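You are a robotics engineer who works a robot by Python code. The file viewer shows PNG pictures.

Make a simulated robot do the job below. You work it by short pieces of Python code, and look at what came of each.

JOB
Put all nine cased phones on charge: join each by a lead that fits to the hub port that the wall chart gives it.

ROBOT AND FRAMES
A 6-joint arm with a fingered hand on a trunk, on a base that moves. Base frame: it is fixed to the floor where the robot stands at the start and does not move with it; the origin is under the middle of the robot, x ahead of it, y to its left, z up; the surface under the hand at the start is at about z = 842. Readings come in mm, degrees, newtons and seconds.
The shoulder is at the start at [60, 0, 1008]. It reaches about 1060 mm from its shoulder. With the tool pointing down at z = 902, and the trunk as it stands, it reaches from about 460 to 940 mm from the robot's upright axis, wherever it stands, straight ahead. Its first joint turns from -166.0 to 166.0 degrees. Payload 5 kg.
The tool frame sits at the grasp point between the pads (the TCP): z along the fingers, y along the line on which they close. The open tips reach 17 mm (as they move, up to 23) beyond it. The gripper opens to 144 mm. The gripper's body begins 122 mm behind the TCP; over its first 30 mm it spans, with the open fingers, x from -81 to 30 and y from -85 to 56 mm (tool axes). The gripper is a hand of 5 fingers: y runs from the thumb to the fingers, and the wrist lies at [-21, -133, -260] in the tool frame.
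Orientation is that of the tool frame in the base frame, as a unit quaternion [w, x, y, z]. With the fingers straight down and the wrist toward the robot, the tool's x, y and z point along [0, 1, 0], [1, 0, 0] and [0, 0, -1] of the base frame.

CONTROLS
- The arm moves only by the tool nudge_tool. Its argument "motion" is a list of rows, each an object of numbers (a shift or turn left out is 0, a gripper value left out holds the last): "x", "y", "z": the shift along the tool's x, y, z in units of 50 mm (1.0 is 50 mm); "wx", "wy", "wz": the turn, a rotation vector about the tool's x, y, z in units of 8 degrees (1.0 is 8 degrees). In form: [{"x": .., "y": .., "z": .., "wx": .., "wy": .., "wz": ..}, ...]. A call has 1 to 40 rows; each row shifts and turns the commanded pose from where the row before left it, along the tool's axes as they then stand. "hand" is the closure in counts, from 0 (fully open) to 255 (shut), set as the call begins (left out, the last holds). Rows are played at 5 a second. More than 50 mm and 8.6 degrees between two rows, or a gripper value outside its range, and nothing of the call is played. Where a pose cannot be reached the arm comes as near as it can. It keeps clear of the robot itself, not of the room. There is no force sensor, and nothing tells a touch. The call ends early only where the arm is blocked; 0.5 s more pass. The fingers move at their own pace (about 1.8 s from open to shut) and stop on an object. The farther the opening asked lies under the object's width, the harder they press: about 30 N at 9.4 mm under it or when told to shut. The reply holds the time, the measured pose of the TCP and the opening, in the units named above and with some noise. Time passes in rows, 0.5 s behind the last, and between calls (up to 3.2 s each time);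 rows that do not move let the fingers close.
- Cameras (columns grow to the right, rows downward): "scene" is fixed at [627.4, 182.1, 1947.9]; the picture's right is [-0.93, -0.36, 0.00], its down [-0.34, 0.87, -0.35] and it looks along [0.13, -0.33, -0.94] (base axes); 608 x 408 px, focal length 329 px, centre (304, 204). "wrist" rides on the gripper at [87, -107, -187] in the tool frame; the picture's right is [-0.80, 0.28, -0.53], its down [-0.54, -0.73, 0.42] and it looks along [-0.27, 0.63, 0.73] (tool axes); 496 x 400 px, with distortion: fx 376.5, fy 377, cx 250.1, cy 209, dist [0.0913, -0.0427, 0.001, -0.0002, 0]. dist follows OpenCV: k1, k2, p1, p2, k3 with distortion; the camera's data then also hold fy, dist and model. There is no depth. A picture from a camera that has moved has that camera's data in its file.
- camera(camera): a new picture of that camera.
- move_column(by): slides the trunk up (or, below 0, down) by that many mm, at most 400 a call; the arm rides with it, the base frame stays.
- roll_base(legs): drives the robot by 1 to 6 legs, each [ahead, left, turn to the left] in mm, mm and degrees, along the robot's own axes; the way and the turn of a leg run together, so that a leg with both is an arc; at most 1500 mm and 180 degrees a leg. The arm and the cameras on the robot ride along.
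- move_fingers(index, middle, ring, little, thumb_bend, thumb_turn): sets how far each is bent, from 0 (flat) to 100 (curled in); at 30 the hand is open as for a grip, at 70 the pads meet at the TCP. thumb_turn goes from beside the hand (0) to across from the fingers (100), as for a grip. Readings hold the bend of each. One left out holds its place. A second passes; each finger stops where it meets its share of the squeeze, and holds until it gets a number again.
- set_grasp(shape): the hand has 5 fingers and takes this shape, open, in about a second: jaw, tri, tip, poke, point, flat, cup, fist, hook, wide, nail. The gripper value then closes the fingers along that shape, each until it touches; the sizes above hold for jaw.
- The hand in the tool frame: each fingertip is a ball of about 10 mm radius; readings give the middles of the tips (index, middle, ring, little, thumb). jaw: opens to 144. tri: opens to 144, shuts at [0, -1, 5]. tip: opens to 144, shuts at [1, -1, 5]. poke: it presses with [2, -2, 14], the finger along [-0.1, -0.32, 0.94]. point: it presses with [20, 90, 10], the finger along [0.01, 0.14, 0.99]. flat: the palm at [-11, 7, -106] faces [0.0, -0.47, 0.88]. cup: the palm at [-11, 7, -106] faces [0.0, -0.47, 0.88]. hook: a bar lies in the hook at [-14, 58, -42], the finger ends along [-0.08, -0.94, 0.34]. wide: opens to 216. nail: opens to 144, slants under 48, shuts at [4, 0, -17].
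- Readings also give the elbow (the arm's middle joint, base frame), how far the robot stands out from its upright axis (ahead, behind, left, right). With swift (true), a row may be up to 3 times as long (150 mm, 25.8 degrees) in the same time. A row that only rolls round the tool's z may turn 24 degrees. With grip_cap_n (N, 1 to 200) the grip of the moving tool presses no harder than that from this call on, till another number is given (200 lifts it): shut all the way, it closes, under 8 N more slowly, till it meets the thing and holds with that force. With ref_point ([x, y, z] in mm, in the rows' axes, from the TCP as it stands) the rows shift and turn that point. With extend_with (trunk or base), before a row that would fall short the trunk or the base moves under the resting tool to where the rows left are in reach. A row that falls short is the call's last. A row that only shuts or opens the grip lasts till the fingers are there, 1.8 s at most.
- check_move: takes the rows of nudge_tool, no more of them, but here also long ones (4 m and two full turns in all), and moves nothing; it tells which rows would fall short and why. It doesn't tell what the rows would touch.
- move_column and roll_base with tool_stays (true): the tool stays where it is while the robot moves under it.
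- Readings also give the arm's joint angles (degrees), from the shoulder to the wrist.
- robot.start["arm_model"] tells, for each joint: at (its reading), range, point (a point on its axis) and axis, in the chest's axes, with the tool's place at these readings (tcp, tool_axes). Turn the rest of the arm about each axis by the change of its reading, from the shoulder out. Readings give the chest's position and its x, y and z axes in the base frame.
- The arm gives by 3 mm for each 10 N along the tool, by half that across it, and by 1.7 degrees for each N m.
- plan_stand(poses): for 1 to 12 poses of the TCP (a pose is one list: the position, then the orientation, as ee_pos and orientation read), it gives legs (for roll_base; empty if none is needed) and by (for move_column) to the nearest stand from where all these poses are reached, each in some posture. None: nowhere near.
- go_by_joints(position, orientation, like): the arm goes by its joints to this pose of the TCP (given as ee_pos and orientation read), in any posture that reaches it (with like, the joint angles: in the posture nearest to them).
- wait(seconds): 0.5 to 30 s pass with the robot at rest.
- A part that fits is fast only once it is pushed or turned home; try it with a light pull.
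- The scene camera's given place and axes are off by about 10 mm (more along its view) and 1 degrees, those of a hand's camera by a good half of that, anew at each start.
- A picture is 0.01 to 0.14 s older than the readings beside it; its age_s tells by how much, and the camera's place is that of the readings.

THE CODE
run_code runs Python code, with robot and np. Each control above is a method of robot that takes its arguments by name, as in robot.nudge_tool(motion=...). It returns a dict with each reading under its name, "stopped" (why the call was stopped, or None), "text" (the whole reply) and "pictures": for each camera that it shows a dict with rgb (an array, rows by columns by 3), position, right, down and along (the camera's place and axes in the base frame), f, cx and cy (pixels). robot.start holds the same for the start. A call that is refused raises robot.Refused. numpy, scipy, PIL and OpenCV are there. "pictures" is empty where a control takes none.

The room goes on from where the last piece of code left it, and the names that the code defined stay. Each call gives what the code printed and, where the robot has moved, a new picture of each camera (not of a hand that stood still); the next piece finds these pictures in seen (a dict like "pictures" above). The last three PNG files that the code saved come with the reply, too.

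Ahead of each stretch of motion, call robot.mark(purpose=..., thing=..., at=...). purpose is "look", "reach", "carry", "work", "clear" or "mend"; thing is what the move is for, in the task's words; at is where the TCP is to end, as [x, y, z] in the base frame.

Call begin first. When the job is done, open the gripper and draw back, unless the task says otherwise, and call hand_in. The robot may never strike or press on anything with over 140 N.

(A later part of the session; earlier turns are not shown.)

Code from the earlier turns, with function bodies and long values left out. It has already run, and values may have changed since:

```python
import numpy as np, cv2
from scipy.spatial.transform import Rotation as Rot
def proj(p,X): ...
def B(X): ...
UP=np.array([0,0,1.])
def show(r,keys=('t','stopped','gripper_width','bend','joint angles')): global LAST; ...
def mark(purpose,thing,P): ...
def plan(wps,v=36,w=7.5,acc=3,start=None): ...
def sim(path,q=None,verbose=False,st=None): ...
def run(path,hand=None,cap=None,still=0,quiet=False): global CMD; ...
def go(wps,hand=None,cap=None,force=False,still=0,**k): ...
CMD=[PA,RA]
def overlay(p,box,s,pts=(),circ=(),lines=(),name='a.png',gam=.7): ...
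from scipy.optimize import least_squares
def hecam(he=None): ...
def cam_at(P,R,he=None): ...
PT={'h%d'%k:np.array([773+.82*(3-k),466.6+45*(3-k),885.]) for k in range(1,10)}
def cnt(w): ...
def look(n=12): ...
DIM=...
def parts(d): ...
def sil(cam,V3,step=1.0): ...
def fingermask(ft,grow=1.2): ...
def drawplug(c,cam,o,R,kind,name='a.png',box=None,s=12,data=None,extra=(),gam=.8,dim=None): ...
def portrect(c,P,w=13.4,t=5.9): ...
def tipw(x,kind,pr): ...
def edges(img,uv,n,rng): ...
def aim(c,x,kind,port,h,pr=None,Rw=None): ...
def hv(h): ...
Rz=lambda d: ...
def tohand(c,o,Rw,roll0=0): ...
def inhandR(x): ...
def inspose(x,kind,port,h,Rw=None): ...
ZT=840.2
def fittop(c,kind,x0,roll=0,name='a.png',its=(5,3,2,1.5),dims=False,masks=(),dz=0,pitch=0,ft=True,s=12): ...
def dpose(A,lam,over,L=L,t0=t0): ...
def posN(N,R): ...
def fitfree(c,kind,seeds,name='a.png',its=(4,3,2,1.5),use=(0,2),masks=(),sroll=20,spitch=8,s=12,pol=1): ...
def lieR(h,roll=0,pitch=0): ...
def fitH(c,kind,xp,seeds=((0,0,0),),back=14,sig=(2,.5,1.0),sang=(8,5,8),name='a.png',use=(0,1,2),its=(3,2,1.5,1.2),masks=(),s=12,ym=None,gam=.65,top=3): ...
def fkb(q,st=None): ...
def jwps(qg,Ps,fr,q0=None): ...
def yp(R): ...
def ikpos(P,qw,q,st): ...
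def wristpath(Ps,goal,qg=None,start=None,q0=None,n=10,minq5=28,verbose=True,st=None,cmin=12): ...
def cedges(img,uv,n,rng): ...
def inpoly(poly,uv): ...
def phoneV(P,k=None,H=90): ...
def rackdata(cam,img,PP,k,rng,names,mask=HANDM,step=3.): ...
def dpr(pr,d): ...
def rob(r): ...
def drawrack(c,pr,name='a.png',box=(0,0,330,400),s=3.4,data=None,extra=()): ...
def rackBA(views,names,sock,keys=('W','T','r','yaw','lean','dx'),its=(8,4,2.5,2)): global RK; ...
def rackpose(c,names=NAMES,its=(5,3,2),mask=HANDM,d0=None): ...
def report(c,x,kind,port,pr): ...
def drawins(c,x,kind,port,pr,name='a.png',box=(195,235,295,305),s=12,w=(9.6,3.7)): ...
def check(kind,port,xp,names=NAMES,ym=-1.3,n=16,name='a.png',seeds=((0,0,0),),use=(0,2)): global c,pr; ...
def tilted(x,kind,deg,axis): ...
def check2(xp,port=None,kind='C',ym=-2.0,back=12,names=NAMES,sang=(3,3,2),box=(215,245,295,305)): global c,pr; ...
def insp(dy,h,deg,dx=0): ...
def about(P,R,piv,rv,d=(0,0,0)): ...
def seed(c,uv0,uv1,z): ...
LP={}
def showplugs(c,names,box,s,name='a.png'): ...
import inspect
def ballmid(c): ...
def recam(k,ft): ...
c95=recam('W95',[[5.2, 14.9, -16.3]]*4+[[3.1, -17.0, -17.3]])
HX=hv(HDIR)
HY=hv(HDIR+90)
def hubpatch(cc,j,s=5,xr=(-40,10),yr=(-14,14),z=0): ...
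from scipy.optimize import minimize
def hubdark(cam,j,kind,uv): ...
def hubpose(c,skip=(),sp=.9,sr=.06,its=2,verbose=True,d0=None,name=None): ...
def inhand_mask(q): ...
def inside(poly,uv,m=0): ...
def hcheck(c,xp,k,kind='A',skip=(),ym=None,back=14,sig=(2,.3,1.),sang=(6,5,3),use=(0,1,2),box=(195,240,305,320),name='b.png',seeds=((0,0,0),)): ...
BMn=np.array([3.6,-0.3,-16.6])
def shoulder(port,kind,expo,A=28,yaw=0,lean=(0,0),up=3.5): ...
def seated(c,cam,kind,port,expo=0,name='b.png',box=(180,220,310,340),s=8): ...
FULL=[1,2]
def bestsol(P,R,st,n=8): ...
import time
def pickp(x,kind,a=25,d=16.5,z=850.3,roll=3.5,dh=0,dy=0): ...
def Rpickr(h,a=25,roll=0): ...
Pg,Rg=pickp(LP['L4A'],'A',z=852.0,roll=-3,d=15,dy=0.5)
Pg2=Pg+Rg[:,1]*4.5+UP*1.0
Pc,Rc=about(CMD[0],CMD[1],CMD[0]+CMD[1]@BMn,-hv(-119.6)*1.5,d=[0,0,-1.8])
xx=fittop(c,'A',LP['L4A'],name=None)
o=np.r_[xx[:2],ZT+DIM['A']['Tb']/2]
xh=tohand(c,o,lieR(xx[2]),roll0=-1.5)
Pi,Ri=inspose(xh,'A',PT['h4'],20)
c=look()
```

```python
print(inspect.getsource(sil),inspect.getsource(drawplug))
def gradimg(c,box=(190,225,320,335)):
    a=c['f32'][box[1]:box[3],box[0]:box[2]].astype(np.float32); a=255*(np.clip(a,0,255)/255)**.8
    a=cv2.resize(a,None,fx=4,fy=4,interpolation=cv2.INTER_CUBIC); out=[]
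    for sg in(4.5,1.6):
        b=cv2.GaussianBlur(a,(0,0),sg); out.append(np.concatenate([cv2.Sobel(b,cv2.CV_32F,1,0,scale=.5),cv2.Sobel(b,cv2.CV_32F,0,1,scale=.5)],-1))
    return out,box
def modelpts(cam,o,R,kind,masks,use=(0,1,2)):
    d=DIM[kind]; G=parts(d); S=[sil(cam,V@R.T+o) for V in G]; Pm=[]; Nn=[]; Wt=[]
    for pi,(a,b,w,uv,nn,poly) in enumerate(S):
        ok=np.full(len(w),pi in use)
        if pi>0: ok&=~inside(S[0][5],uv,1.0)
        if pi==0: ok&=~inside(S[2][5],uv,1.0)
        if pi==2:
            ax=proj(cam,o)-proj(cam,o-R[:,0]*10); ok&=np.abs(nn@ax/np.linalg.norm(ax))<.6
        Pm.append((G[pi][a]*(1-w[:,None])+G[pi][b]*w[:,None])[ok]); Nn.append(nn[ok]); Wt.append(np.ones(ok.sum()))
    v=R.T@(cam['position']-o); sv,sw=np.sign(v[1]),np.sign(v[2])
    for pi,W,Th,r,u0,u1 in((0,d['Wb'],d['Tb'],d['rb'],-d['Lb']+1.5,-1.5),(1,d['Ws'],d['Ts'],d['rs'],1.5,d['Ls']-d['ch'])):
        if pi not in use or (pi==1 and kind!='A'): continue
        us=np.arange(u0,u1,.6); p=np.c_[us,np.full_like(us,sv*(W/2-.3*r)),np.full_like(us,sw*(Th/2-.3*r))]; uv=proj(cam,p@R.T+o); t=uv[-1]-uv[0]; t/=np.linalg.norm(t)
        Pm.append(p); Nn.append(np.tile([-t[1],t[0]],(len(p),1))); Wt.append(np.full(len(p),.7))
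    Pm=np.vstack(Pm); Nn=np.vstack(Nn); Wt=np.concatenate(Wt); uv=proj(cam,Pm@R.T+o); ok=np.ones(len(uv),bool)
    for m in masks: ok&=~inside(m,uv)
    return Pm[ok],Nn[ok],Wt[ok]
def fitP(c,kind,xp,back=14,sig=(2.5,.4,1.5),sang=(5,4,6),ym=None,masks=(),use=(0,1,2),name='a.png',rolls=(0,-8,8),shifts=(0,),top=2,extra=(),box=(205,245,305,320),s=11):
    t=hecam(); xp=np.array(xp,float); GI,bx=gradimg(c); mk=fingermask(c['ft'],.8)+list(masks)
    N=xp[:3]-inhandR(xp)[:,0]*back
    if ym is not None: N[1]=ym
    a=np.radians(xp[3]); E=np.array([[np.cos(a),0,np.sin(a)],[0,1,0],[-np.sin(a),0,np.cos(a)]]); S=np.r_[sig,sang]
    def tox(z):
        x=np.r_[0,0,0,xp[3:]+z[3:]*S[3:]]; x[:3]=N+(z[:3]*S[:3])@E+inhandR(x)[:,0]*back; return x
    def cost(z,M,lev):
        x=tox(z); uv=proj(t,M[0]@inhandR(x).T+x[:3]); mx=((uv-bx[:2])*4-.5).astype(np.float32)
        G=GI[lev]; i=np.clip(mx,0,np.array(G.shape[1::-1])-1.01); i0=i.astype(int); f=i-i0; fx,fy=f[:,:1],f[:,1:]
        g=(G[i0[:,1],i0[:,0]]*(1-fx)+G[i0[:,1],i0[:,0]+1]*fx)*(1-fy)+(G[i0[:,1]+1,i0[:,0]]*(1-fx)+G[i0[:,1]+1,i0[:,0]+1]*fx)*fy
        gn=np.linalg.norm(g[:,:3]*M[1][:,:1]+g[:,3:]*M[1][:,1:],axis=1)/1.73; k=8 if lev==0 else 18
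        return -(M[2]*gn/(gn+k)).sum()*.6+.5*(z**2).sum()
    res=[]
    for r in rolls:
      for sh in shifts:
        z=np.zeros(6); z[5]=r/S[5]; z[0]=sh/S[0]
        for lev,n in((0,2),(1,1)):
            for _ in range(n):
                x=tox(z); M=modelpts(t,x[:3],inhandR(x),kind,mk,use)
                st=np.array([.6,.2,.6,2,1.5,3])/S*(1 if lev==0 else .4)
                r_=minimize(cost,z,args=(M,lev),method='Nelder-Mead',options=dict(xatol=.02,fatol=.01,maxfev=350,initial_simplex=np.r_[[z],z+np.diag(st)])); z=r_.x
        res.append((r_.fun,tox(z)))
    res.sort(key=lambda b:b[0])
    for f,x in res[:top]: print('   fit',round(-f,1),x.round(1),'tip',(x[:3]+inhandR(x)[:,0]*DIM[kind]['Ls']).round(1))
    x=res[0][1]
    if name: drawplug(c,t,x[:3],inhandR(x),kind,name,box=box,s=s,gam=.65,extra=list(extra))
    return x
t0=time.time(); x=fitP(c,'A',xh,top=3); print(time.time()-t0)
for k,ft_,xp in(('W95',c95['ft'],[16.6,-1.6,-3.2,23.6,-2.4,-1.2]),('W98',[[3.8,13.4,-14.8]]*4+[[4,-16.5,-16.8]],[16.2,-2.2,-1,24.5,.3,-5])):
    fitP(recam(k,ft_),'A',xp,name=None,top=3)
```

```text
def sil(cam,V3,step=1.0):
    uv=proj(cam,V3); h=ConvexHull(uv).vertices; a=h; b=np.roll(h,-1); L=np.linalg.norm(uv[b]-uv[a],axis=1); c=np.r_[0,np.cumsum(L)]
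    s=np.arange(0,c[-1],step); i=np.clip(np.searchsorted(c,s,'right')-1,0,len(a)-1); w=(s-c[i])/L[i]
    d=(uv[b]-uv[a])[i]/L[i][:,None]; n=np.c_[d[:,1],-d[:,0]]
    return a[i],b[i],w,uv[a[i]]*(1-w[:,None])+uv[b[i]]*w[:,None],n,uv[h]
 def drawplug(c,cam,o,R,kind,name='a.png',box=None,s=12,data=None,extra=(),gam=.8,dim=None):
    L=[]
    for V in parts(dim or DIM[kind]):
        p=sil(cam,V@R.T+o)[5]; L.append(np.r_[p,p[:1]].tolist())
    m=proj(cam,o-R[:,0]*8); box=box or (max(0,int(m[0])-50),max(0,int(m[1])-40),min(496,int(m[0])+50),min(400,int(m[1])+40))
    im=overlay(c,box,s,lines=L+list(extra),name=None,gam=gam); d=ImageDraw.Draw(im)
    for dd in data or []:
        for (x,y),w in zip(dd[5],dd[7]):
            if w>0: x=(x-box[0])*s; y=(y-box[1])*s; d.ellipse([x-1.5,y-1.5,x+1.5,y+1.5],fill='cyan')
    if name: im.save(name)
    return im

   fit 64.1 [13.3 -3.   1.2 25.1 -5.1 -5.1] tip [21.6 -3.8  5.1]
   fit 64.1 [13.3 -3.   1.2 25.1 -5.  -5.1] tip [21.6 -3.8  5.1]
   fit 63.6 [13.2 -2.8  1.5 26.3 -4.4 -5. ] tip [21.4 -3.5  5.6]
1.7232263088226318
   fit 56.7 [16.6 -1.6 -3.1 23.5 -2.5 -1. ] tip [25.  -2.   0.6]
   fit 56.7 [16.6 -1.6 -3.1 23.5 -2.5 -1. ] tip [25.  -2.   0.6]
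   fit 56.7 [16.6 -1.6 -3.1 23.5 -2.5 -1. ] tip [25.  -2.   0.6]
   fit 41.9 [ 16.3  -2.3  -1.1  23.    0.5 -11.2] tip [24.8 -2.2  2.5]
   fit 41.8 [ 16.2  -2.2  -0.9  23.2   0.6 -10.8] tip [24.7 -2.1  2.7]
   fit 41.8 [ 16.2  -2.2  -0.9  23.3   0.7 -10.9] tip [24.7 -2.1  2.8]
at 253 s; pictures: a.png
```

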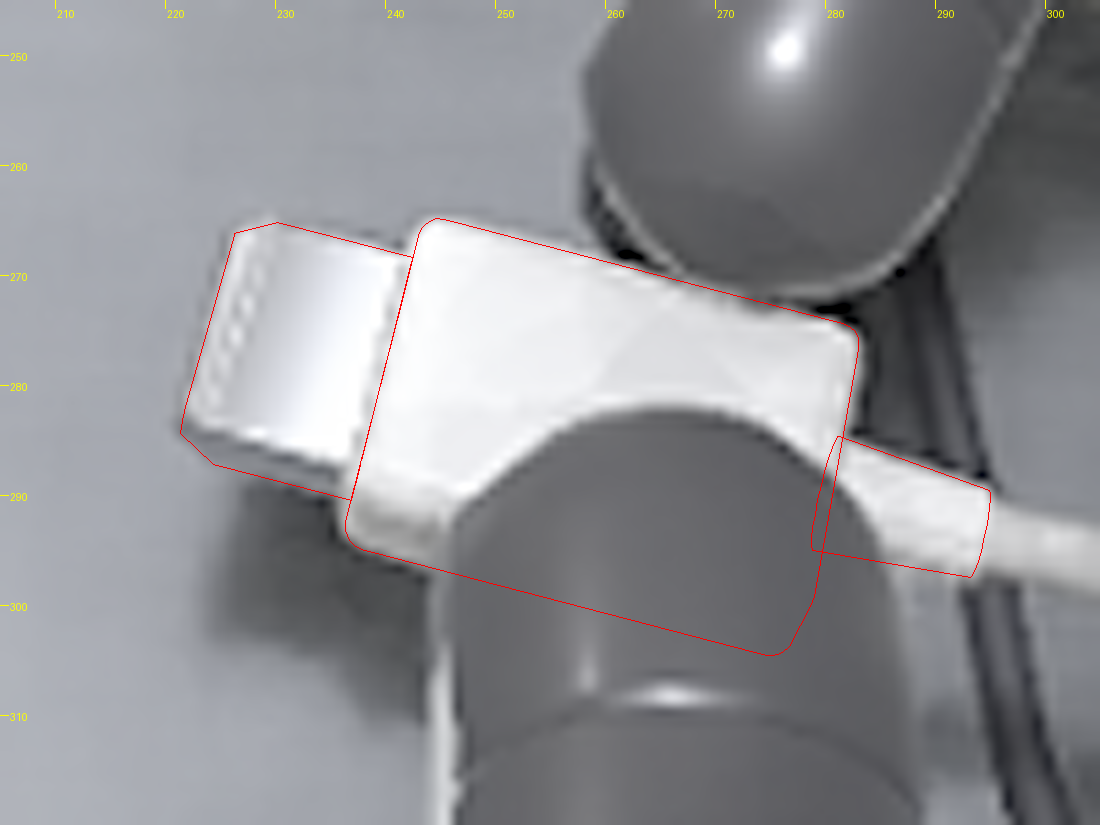

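```python
xh=x.copy()
Rd=Rpickr(-124,25,0); G=np.array([578,368,849.3]); Pd=G-Rd@np.array([3.6,-.2,-16.9])
mark('work','hub plug of the lead for the white phone',Pd)
go([(Pd+[2,3,12],Rd),(Pd+[0,0,5],Rd),(Pd,Rd)],v=16,acc=2,cap=6,still=1)
c=look(8); print(LAST['fingertips'],ballmid(c))
Pw_,Rw_=c['pr']; o=Pw_+Rw_@xh[:3]; u=Rw_@inhandR(xh)[:,0]
xx=fittop(c,'A',[o[0],o[1],np.degrees(np.arctan2(u[1],u[0]))],name='a.png'); o=np.r_[xx[:2],ZT+DIM['A']['Tb']/2]; print(tohand(c,o,lieR(xx[2])))
```

```text
sim: rows 5 err 0.0 jump 1 margin 28 q5 116..120 clear 8 ('curl2', 'table') q [  36.   61.    0.   68. -136. -116.   82.]
TCP [577.1 365.7 835.2] t=254.6 stopped=None gripper_width=10.4 bend=[74.0, 98.0, 100.0, 100.0, 51.0, 100.0] joint angles=[36.0, 60.5, 0.0, 68.2, -136.1, -116.4, 82.0]
   meas-cmd [1.4 0.8 2.7] [0.13 0.02 0.32]
W114 pose-cmd [1.2 0.6 3.3] [0.16 0.06 0.28] fk-cmd [0.6 0.3 3.2]
[[4.1, 14.2, -15.6], [-11.4, -5.1, -76.6], [-36.3, -8.0, -88.1], [-51.7, -9.9, -95.7], [4.6, -17.3, -19.4]] (array([566.69, 375.74, 851.66]), array([593.53, 359.2 , 855.24]))
top fit [ 571.91  353.75 -119.2    23.31   15.61] n 14 res 0.03
[15.   -2.37 -2.53 24.89 -4.52  0.  ]
at 255 s; pictures: scene, wrist, a.png
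```

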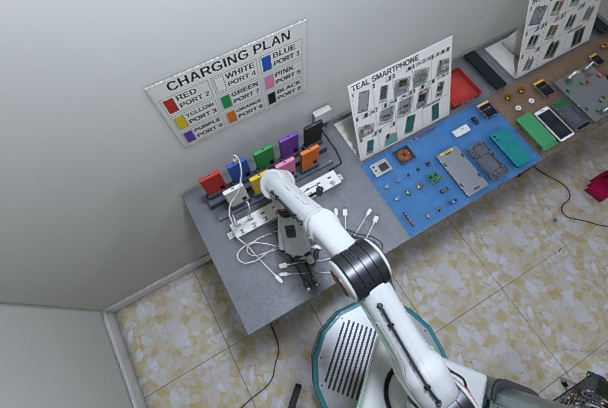

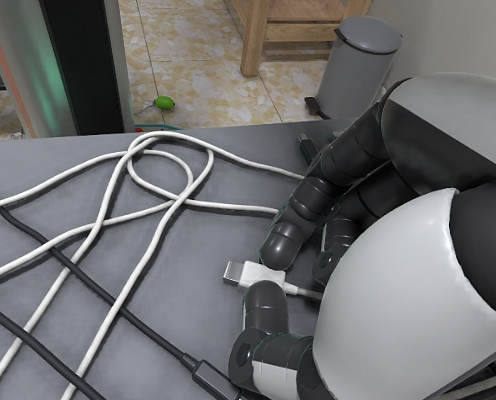

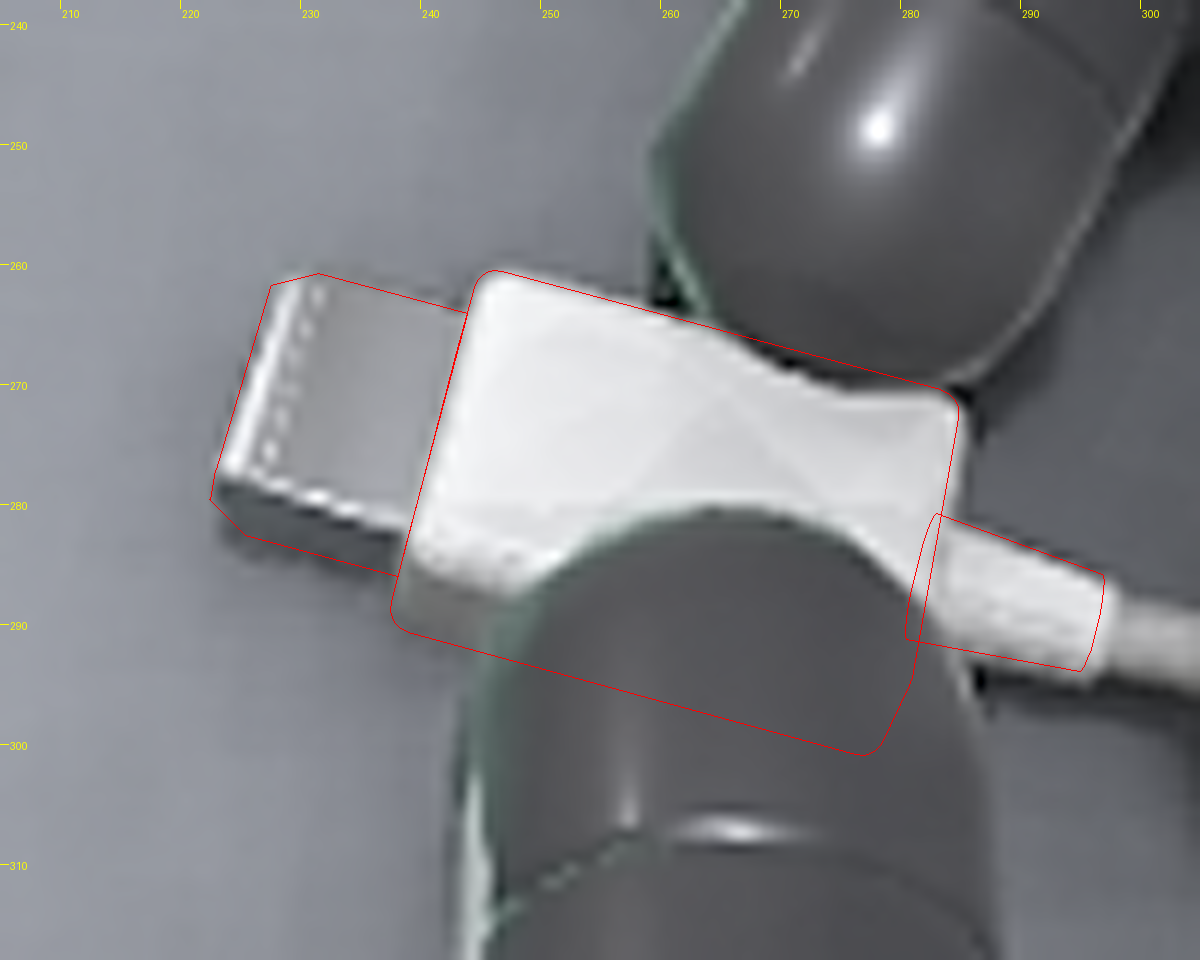

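```python
xh=tohand(c,o,lieR(xx[2]),roll0=-3)
Rw=tilted(xh,'A',8,[0,1,0])
Pi,Ri=inspose(xh,'A',PT['h4'],8,Rw)
mark('carry','hub plug of the lead for the white phone',Pi)
s1=(CMD[0]+UP*18,CMD[1])
W=wristpath([[620,385,905],[700,410,940],[770,423,925]],(Pi,Ri),start=s1)
path=plan([(CMD[0]+UP*8,CMD[1]),s1]+W); ok,q=sim(path); assert ok
print([ (tipw(xh,'A',p)).round(0).tolist() for p in path[::3]])
run(path,cap=12)
c=look(16); print(LAST['fingertips'])
def hcheck(c,xp,k,kind='A',skip=(),ym=None,back=12,sig=(2.5,.4,1.5),sang=(5,4,6),use=(0,1,2),box=(195,240,305,320),name='b.png',shifts=(0,),rolls=(0,-6,6),usehub=True):
    pr=hubpose(c,skip=tuple(skip)+tuple('p%d'%j for j in FULL)+('p%d'%k,)) if usehub else c['pr']; cam=cam_at(*pr); port=PT['h%d'%k]
    m=[proj(cam,B(np.array([port+HX*a*5+HY*b*9+UP*z for a in(-1,1) for b in(-1,1) for z in(-12,.4)])))]
    x=fitP(c,kind,xp,back=back,sig=sig,sang=sang,ym=ym,use=use,masks=m,name=name,top=1,shifts=shifts,rolls=rolls,extra=[portrect(cam,port)],box=box,s=10); e=report(c,x,kind,port,pr)
    return x,pr,e
def fmid(c): return (c['ft'][0][1]+c['ft'][4][1])/2
x,pr,e=hcheck(c,xh,4,ym=fmid(c)+.1)
```

```text
wristpath turn 109 (direct 100) clear 54 (15, 0) [[42, 99, 2], [21, 75, 8], [10, 56, 10], [3, 44, 9], [-2, 36, 7]]
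  sim: rows 18 err 0.0 jump 14 margin 28 q5 59..117 clear 20 ('curl2', 'table') q [ 47.  40.   0. 112. -45. -59. -23.]
[[566.0, 345.0, 852.0], [572.0, 352.0, 874.0], [589.0, 365.0, 892.0], [623.0, 385.0, 911.0], [693.0, 409.0, 925.0], [766.0, 423.0, 895.0]]
TCP [784.3 424.3 897.6] t=258.7 stopped=None gripper_width=7.7 bend=[74.0, 100.0, 100.0, 100.0, 51.0, 100.0] joint angles=[47.0, 40.0, 0.0, 112.1, -45.6, -58.8, -23.0]
   meas-cmd [ 0.6  0.1 -1.4] [ 0.14  0.27 -0.01]
W115 pose-cmd [ 0.4  0.  -0.7] [0.2  0.24 0.03] fk-cmd [0.1 0.1 1. ]
[[4.2, 13.3, -14.7], [-12.6, -2.9, -82.7], [-34.9, -5.9, -92.3], [-53.0, -7.4, -99.8], [4.1, -18.6, -17.7]]
  hub pose [-0.99  0.57  0.22  0.08  0.01 -0.  ] +- [0.25 0.16 0.08] [('d1', np.float64(0.89), [-0.0, -0.1]), ('d2', np.float64(0.91), [-0.1, 0.1]), ('d3', np.float64(0.92), [-0.0, 0.1]), ('p3', np.float64(0.94), [-0.1, 0.5]), ('d4', np.float64(0.92), [0.1, -0.1]), ('d5', np.float64(0.94), [0.0, -0.1]), ('p5', np.float64(0.96), [0.0, 0.4])]
   fit 49.8 [14.5 -3.7 -1.8 26.  -4.9 -5. ] tip [22.7 -4.5  2.2]
tip-port [ 0.29 -0.78  7.49] lean [-7.1 -0.1] twist 2.0 pose-cmd [-0.6  0.6 -0.5]
at 259 s; pictures: scene, wrist, b.png
```

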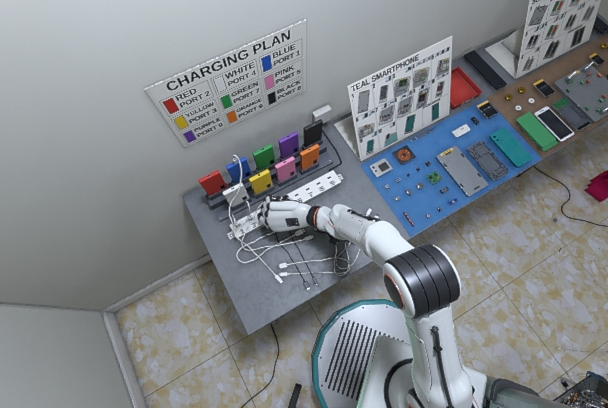

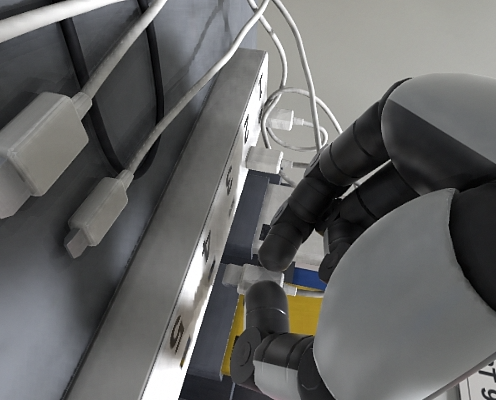

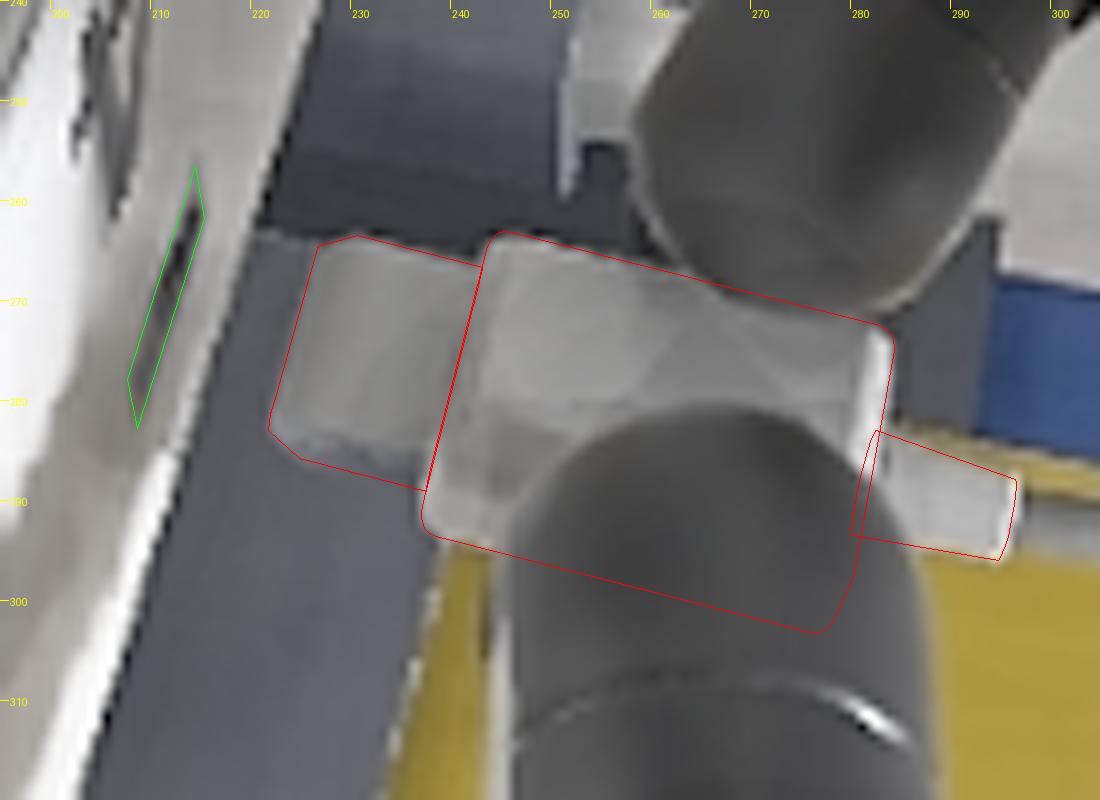

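```python
def fingers2d(c,show=None):
    t=hecam(); out=[]; L=[]
    for f,r,angs in((c['ft'][0],9.55,np.r_[np.arange(25,75,4),np.arange(140,185,4)]),(c['ft'][4],10.55,np.arange(-175,-25,5))):
        f=np.array(f,float); ctr=proj(t,f); rp=376.7*r/((f-t['position'])@t['along']); n=np.c_[np.cos(np.radians(angs)),np.sin(np.radians(angs))]
        for rng in(3,2,1.2):
            d,g=edges(c['f32'],ctr+n*rp,n,rng); w=np.clip((g-3)/15,0,1)
            s=least_squares(lambda z:np.r_[rob((n@z-d)/.35)*w,z/3],np.zeros(2)); ctr=ctr+s.x
        res=np.median(((n@s.x)-d)[w>.3]); J=np.array([(proj(t,f+e)-proj(t,f)) for e in np.eye(3)[:2]]).T
        out.append(f[:2]+np.linalg.solve(J,ctr-proj(t,f))); L.append((ctr,rp))
        if show: print('   ctr',ctr.round(2),'res',round(res,2),'xy',out[-1].round(2),'read',f)
    if show: overlay(c,(230,225,310,320),10,circ=L,name=show)
    return np.array(out)
c114=recam('W114',[[4.1,14.2,-15.6]]*4+[[4.6,-17.3,-19.4]])
fingers2d(c114,'a.png'); fingers2d(c,'b.png')
```

```text
ctr [277.49 255.  ] res 0.01 xy [ 3.67 13.13] read [  4.1  14.2 -15.6]
   ctr [265.29 301.06] res 0.01 xy [  4.81 -17.85] read [  4.6 -17.3 -19.4]
   ctr [275.5  256.69] res -0.07 xy [ 4.1  12.04] read [  4.2  13.3 -14.7]
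   ctr [266.04 301.3 ] res 0.04 xy [  3.47 -16.79] read [  4.1 -18.6 -17.7]
at 259 s; pictures: a.png, b.png
```

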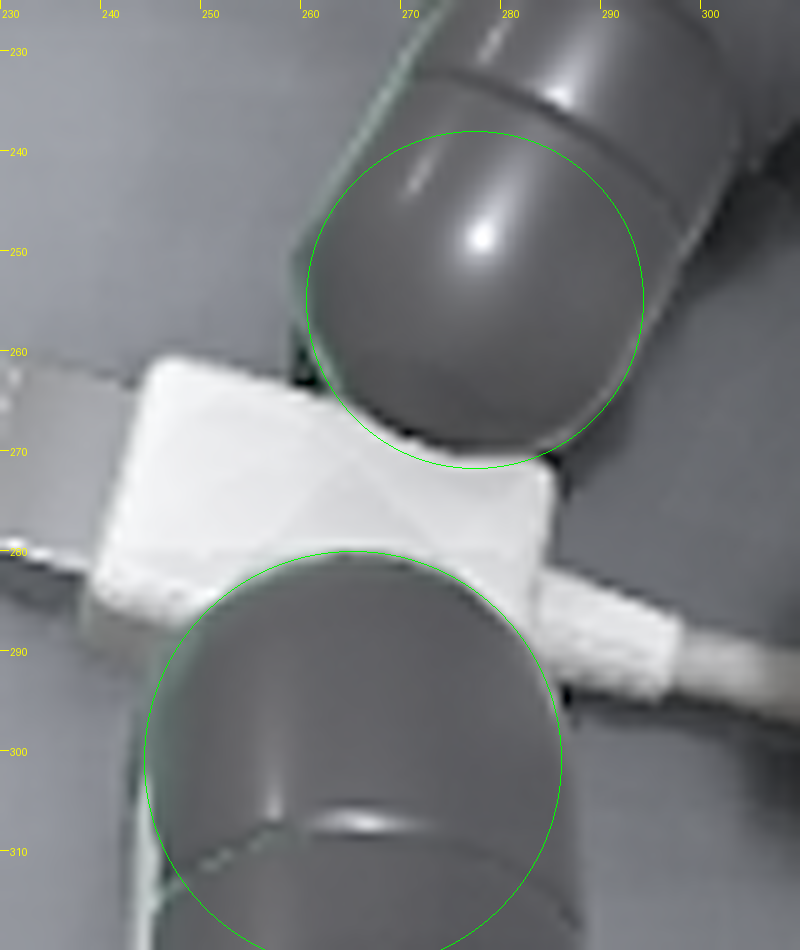

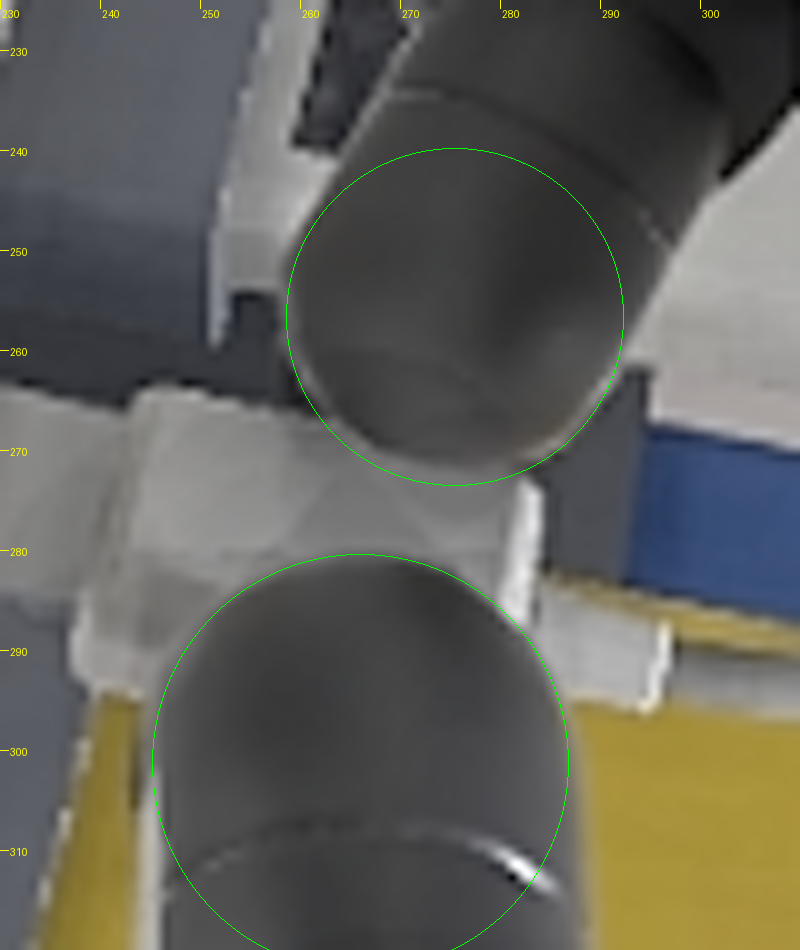

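```python
for ym in(-1.0,-1.7,-2.5):
    x=fitP(c,'A',xh,back=12,ym=ym,sig=(2.5,.1,3),name=None,top=1,rolls=(0,)); report(c,x,'A',PT['h4'],pr)
x=fitP(c,'A',xh,back=12,ym=-1.7,sig=(2.5,2,3),name=None,top=1,rolls=(0,)); report(c,x,'A',PT['h4'],pr)
x=fitP(c114,'A',xh,back=12,sig=(2.5,2,3),name=None,top=1,rolls=(0,)); print(xh)
```

```text
fit 46.5 [13.3 -2.   0.9 26.  -4.8 -6.6] tip [21.6 -2.8  4.9]
tip-port [3.3  0.69 7.08] lean [-7.1 -0.1] twist 3.5 pose-cmd [-0.6  0.6 -0.5]
   fit 48.4 [13.8 -2.7 -0.2 26.1 -4.9 -5.7] tip [22.  -3.5  3.8]
tip-port [2.06 0.05 7.27] lean [-7.1 -0.1] twist 2.7 pose-cmd [-0.6  0.6 -0.5]
   fit 49.1 [14.3 -3.5 -1.5 26.  -4.9 -5.3] tip [22.6 -4.3  2.5]
tip-port [ 0.61 -0.63  7.45] lean [-7.1 -0.1] twist 2.3 pose-cmd [-0.6  0.6 -0.5]
   fit 49.0 [14.4 -3.6 -1.7 26.  -4.8 -5.1] tip [22.6 -4.4  2.4]
tip-port [ 0.45 -0.73  7.48] lean [-7.1 -0.1] twist 2.0 pose-cmd [-0.6  0.6 -0.5]
   fit 55.7 [15.  -2.9 -3.3 24.5 -4.3 -0.7] tip [23.4 -3.6  0.5]
[15.   -2.37 -2.53 24.89 -4.52 -3.  ]
at 259 s; pictures: none, as the robot has not moved
```

```python
xh=fitP(c,'A',xh,back=12,ym=-2.0,sig=(2.5,.1,3),name=None,top=1,rolls=(0,))
mark('work','hub plug of the lead for the white phone',CMD[0]-UP*16)
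Pa,Ra=aim(c,xh,'A',PT['h4']+[-.2,0,0],0.8,pr,Rw=Rz(1)@tilted(xh,'A',4,[0,1,0]))
go([(Pa+UP*2,Ra),(Pa,Ra)],v=8,w=4,acc=2,still=1)
c=look(16); print(LAST['fingertips'])
x,pr,e=hcheck(c,xh,4,ym=-2.0,sig=(2.5,.15,2),rolls=(0,))
```

```text
fit 49.4 [14.  -3.  -0.7 26.2 -4.9 -5.6] tip [22.2 -3.8  3.4]
  sim: rows 3 err 0.0 jump 5 margin 33 q5 60..62 clear 29 ('knuckle', 'hub') q [ 47.  41.   0. 114. -38. -62. -29.]
TCP [780.1 425.8 892.1] t=259.8 stopped=None gripper_width=7.5 bend=[74.0, 100.0, 100.0, 100.0, 51.0, 100.0] joint angles=[46.5, 41.2, 0.0, 114.1, -38.4, -62.0, -29.2]
   meas-cmd [-0.8  1.6 -0.9] [-0.08  0.48  0.16]
W116 pose-cmd [-0.   1.  -0.9] [0.01 0.42 0.18] fk-cmd [-0.4  0.2  0.4]
[[5.6, 13.2, -15.5], [-12.6, -2.9, -82.7], [-34.8, -6.1, -91.3], [-52.4, -7.4, -99.5], [4.1, -18.6, -17.7]]
  hub pose [-0.68  0.09  0.33  0.05 -0.   -0.01] +- [0.33 0.18 0.07] [('d1', np.float64(0.8), [-0.0, 0.1]), ('d2', np.float64(0.85), [0.1, -0.6]), ('d3', np.float64(0.88), [-0.1, 0.1]), ('p3', np.float64(0.86), [-0.3, 0.7]), ('d5', np.float64(0.9), [0.1, -0.0]), ('p5', np.float64(0.92), [0.1, -0.2])]
   fit 41.9 [13.9 -2.8 -0.6 27.  -3.9 -5.9] tip [22.1 -3.5  3.6]
tip-port [-0.14  0.76  0.7 ] lean [-3.3  0.5] twist 1.4 pose-cmd [-0.7  1.1 -0.6]
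at 260 s; pictures: scene, wrist, b.png
```

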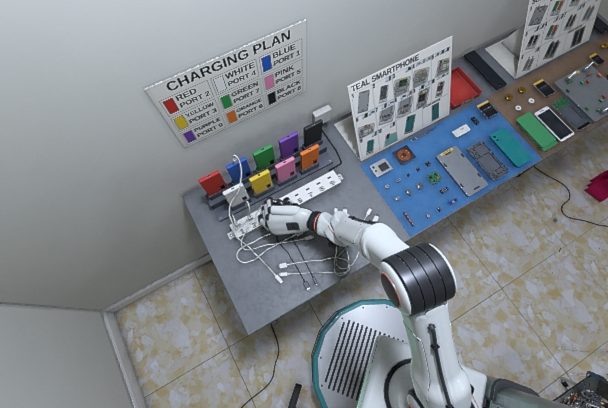

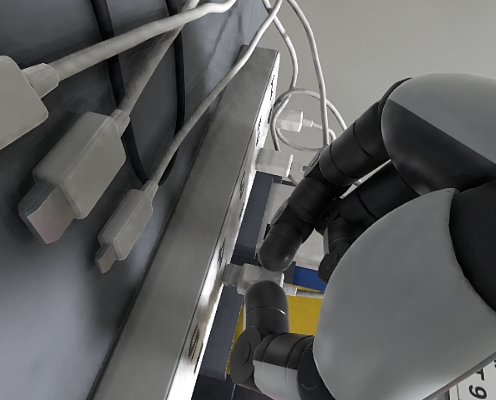

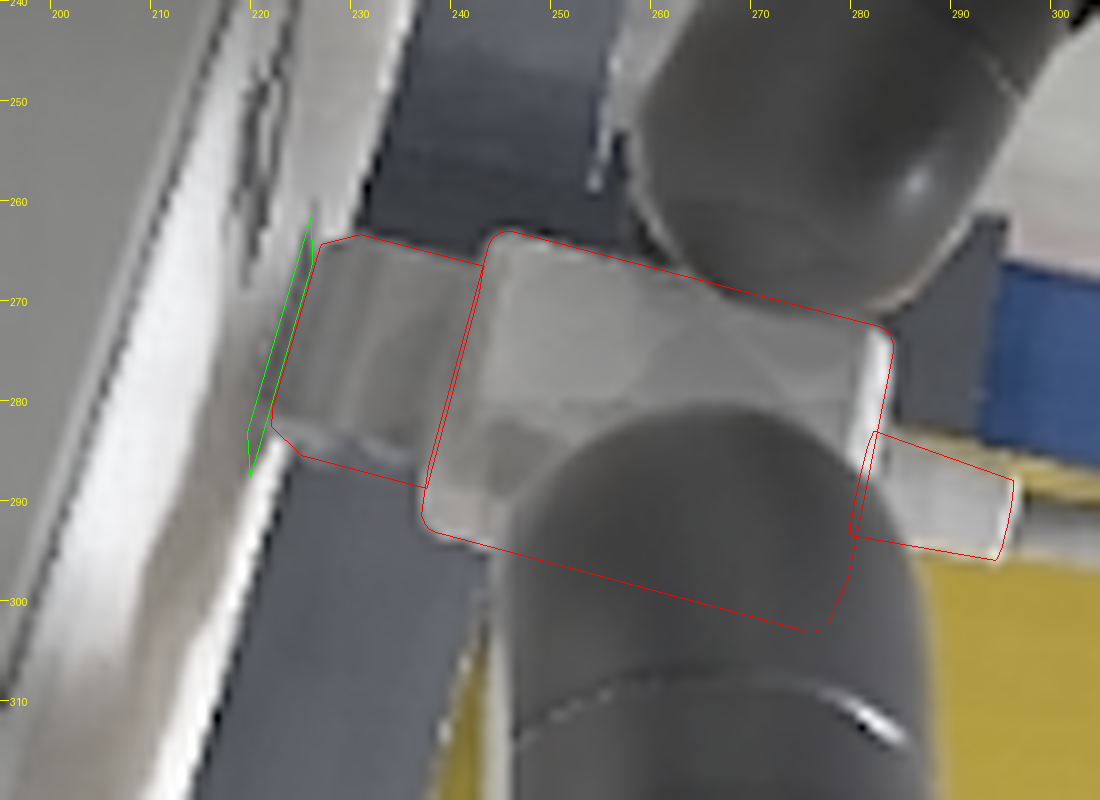

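```python
xh=x.copy(); tip=tipw(xh,'A',CMD); C0=(CMD[0].copy(),CMD[1].copy())
run([about(*C0,tip,[0,0,0],d=[.1,-.9,-1.0]),about(*C0,tip,[0,-1,0],d=[.2,-.9,-3.0]),about(*C0,tip,[0,-2,0],d=[.2,-.9,-5.0])],still=1)
c=look(12); print(LAST['fingertips'])
x,pr,e=hcheck(c,xh,4,ym=-2.0,sig=(3,.3,2),rolls=(0,),shifts=(0,-2,-4))
```

```text
TCP [781.3 424.3 889.2] t=261.1 stopped=None gripper_width=7.8 bend=[74.0, 100.0, 100.0, 100.0, 51.0, 100.0] joint angles=[46.7, 42.4, 0.0, 114.3, -35.9, -64.6, -31.7]
   meas-cmd [0.9 1.  1. ] [-0.17  0.32  0.37]
W117 pose-cmd [ 0.5 -0.   0.6] [-0.17  0.37  0.32] fk-cmd [ 0.7 -0.1  2.3]
[[4.5, 13.6, -15.0], [-12.6, -2.9, -82.7], [-35.8, -5.4, -92.6], [-52.9, -8.7, -99.4], [2.9, -16.6, -18.6]]
  hub pose [-0.26  0.56 -0.32  0.04  0.   -0.01] +- [0.45 0.27 0.06] [('d1', np.float64(0.62), [0.0, -0.2]), ('d2', np.float64(0.72), [-0.0, 0.0]), ('d3', np.float64(0.67), [-0.1, 0.3]), ('d5', np.float64(0.81), [-0.0, 0.1]), ('p5', np.float64(0.76), [0.3, -0.5])]
   fit 40.9 [13.2 -2.5 -1.6 25.1 -2.  -7. ] tip [21.5 -2.8  2.3]
tip-port [ 0.33 -0.1  -2.2 ] lean [-3.   2.5] twist 2.6 pose-cmd [0.3 0.6 0.3]
at 261 s; pictures: scene, wrist, b.png
```

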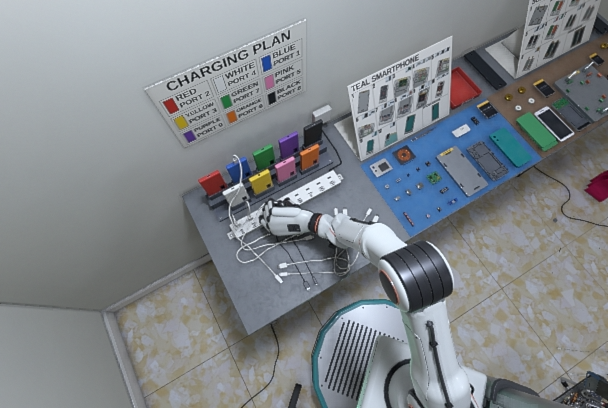

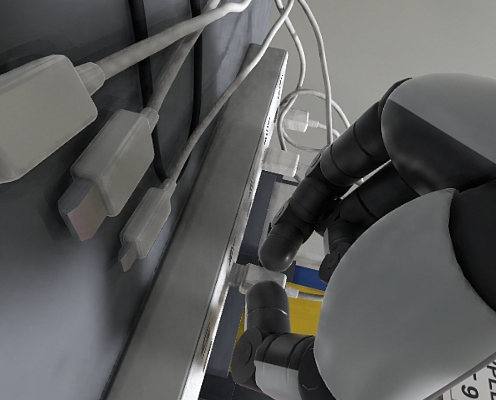

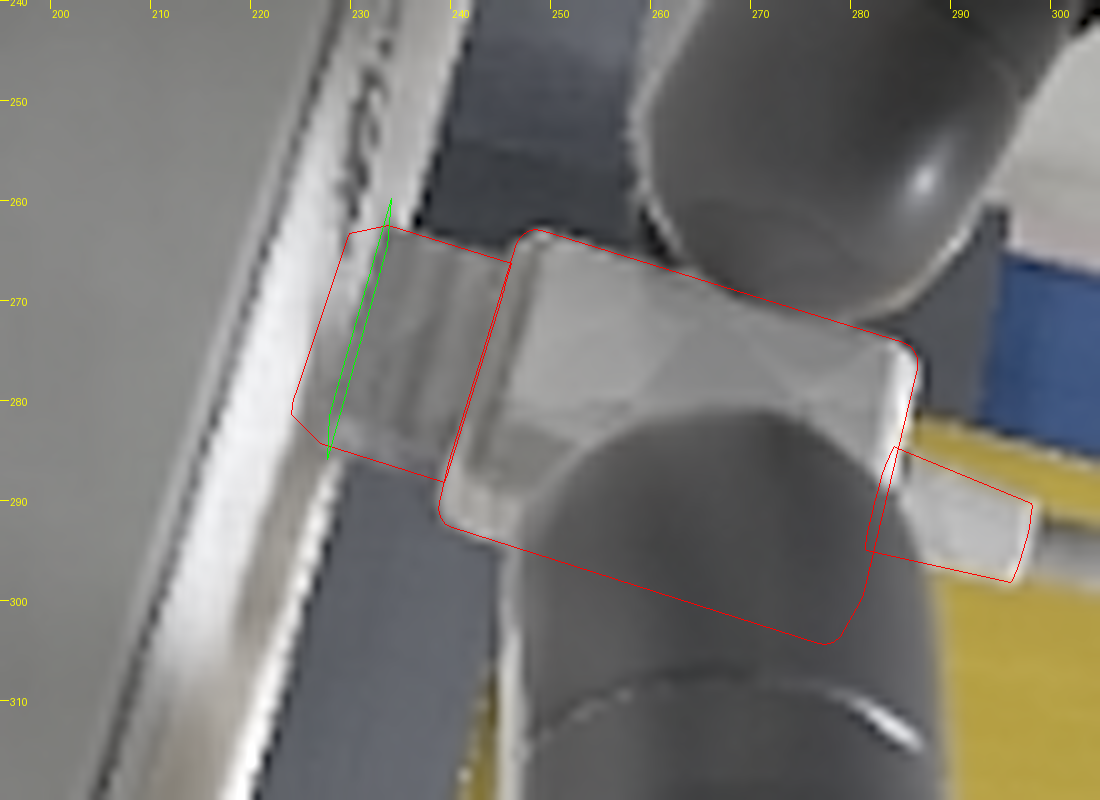

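```python
xh=x.copy(); C0=(CMD[0].copy(),CMD[1].copy())
run([(C0[0]+[-.6,.6,-2.2],C0[1]),(C0[0]+[-1.0,1.1,-4.4],C0[1])],still=1)
c=look(12); print(LAST['fingertips'])
x,pr,e=hcheck(c,xh,4,ym=-2.0,sig=(4,.3,2),rolls=(0,),shifts=(0,-2,-4))
```

```text
TCP [778.9 424.9 883.9] t=262.0 stopped=None gripper_width=7.8 bend=[74.0, 100.0, 100.0, 100.0, 51.0, 100.0] joint angles=[46.6, 42.9, 0.0, 114.4, -35.3, -65.0, -32.2]
   meas-cmd [-0.5  0.4  0.1] [-0.21  0.31  0.23]
W118 pose-cmd [-0.   0.  -0.1] [-0.18  0.35  0.26] fk-cmd [ 0.2 -0.2  2.4]
[[4.5, 13.6, -15.0], [-12.6, -2.9, -82.7], [-35.8, -5.4, -92.6], [-52.9, -8.7, -99.4], [3.2, -17.5, -18.0]]
  hub pose [-0.37  1.02 -0.07  0.02 -0.   -0.  ] +- [0.56 0.34 0.07] [('d2', np.float64(0.7), [-0.1, -0.2]), ('d3', np.float64(0.68), [-0.0, 0.4]), ('d5', np.float64(0.73), [-0.0, 0.2])]
   fit 41.6 [ 9.3 -2.8 -2.  27.  -3.2 -7.7] tip [17.5 -3.3  2.2]
tip-port [ 0.34  0.51 -3.56] lean [-1.2  1. ] twist 3.3 pose-cmd [-0.4  1.  -0.2]
at 262 s; pictures: scene, wrist, b.png
```

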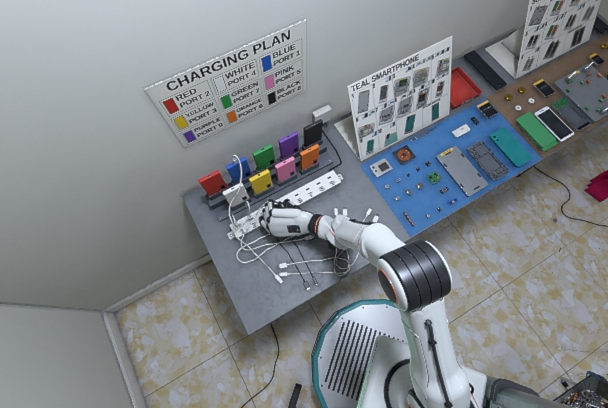

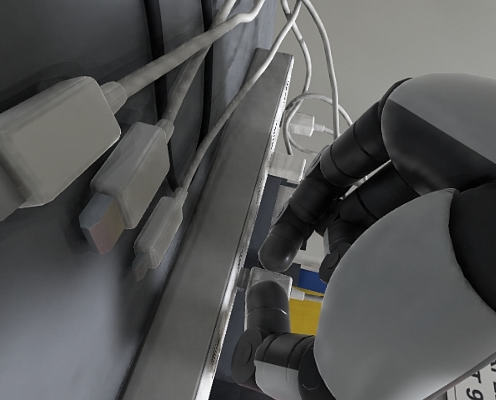

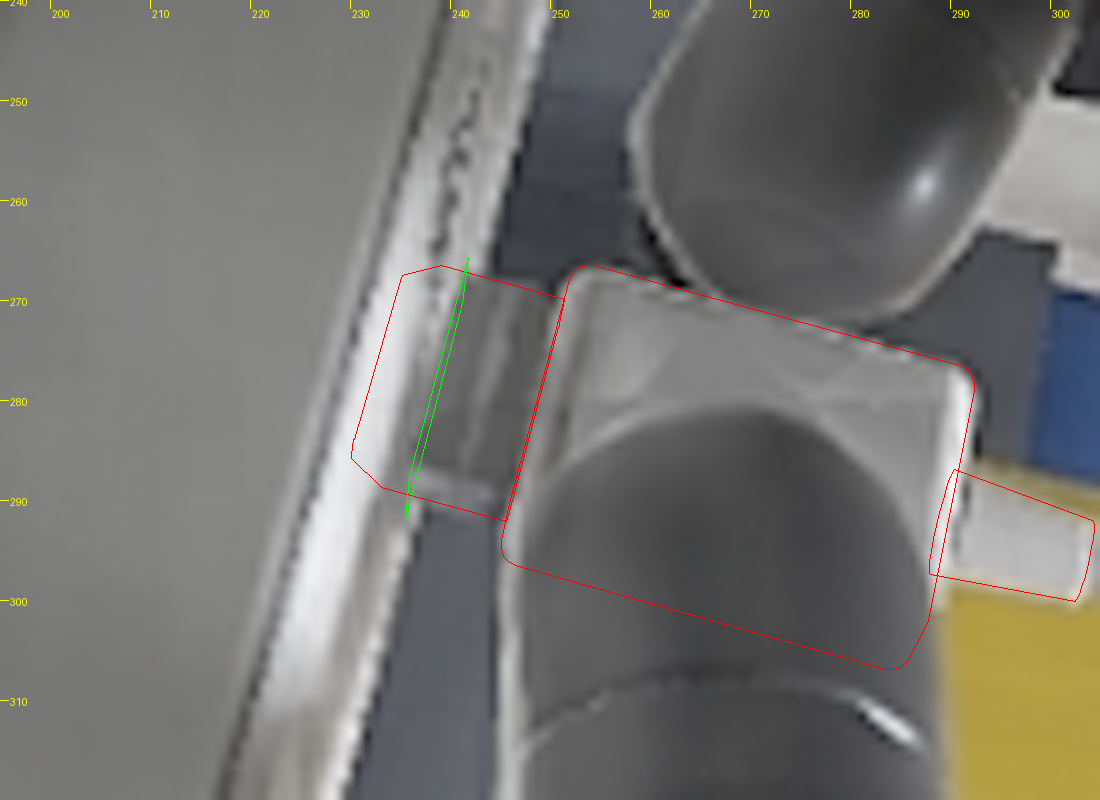

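```python
BMn=np.array([3.6,-1.6,-16.9])
Ps,Rs=shoulder(PT['h4'],'A',5.8,A=28,yaw=0,up=4.3); Ps=Ps+[-.3,0,0]
run([tuple(CMD)],hand=cnt(23))
go([(Ps+[-5,0,-4],Rot.from_matrix([Rs,CMD[1]]).mean().as_matrix()),(Ps,Rs)],v=12,w=6,acc=2)
c=look(10); print(LAST['fingertips'],ballmid(c))
pr=hubpose(c,skip=('p1','p2','p4')); seated(c,cam_at(*pr),'A',PT['h4'],5.8)
```

```text
TCP [779.4 425.3 883.1] t=264.0 stopped=None gripper_width=23.7 bend=[72.0, 94.0, 96.0, 97.0, 49.0, 100.0] joint angles=[46.5, 43.1, 0.0, 114.4, -35.2, -65.0, -32.2]
   meas-cmd [ 0.   0.8 -0.7] [-0.24  0.41  0.21]
  sim: rows 3 err 0.0 jump 5 margin 33 q5 61..65 clear 22 ('cam', 'table') q [ 47.  41.   0. 112. -45. -61. -30.]
TCP [789.6 425.3 897.2] t=265.1 stopped=None gripper_width=23.7 bend=[72.0, 93.0, 95.0, 96.0, 49.0, 100.0] joint angles=[47.0, 41.3, 0.0, 111.7, -44.7, -60.7, -30.4]
   meas-cmd [ 1.1  0.5 -2. ] [-0.04  0.14  0.01]
W119 pose-cmd [ 1.  -0.2 -2. ] [ 0.02  0.21 -0.03] fk-cmd [-0.2  1.6 -0.2]
[[3.8, 23.1, -15.6], [-10.9, -5.7, -67.5], [-35.2, -10.1, -79.0], [-52.5, -11.9, -88.3], [2.7, -22.5, -16.7]] (array([774.26, 448.01, 901.26]), array([773.01, 402.43, 902.74]))
  hub pose [-1.19  1.05  1.6   0.1   0.01 -0.01] +- [0.27 0.18 0.07] [('d1', np.float64(0.86), [-0.0, 0.1]), ('d2', np.float64(0.85), [-0.1, -0.1]), ('d3', np.float64(0.79), [-0.1, 0.2]), ('p3', np.float64(0.76), [-0.3, 0.3]), ('d4', np.float64(0.92), [0.0, -0.1]), ('d5', np.float64(0.95), [0.0, 0.0]), ('p5', np.float64(0.94), [0.1, 0.1])]
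at 265 s; pictures: scene, wrist, b.png
```

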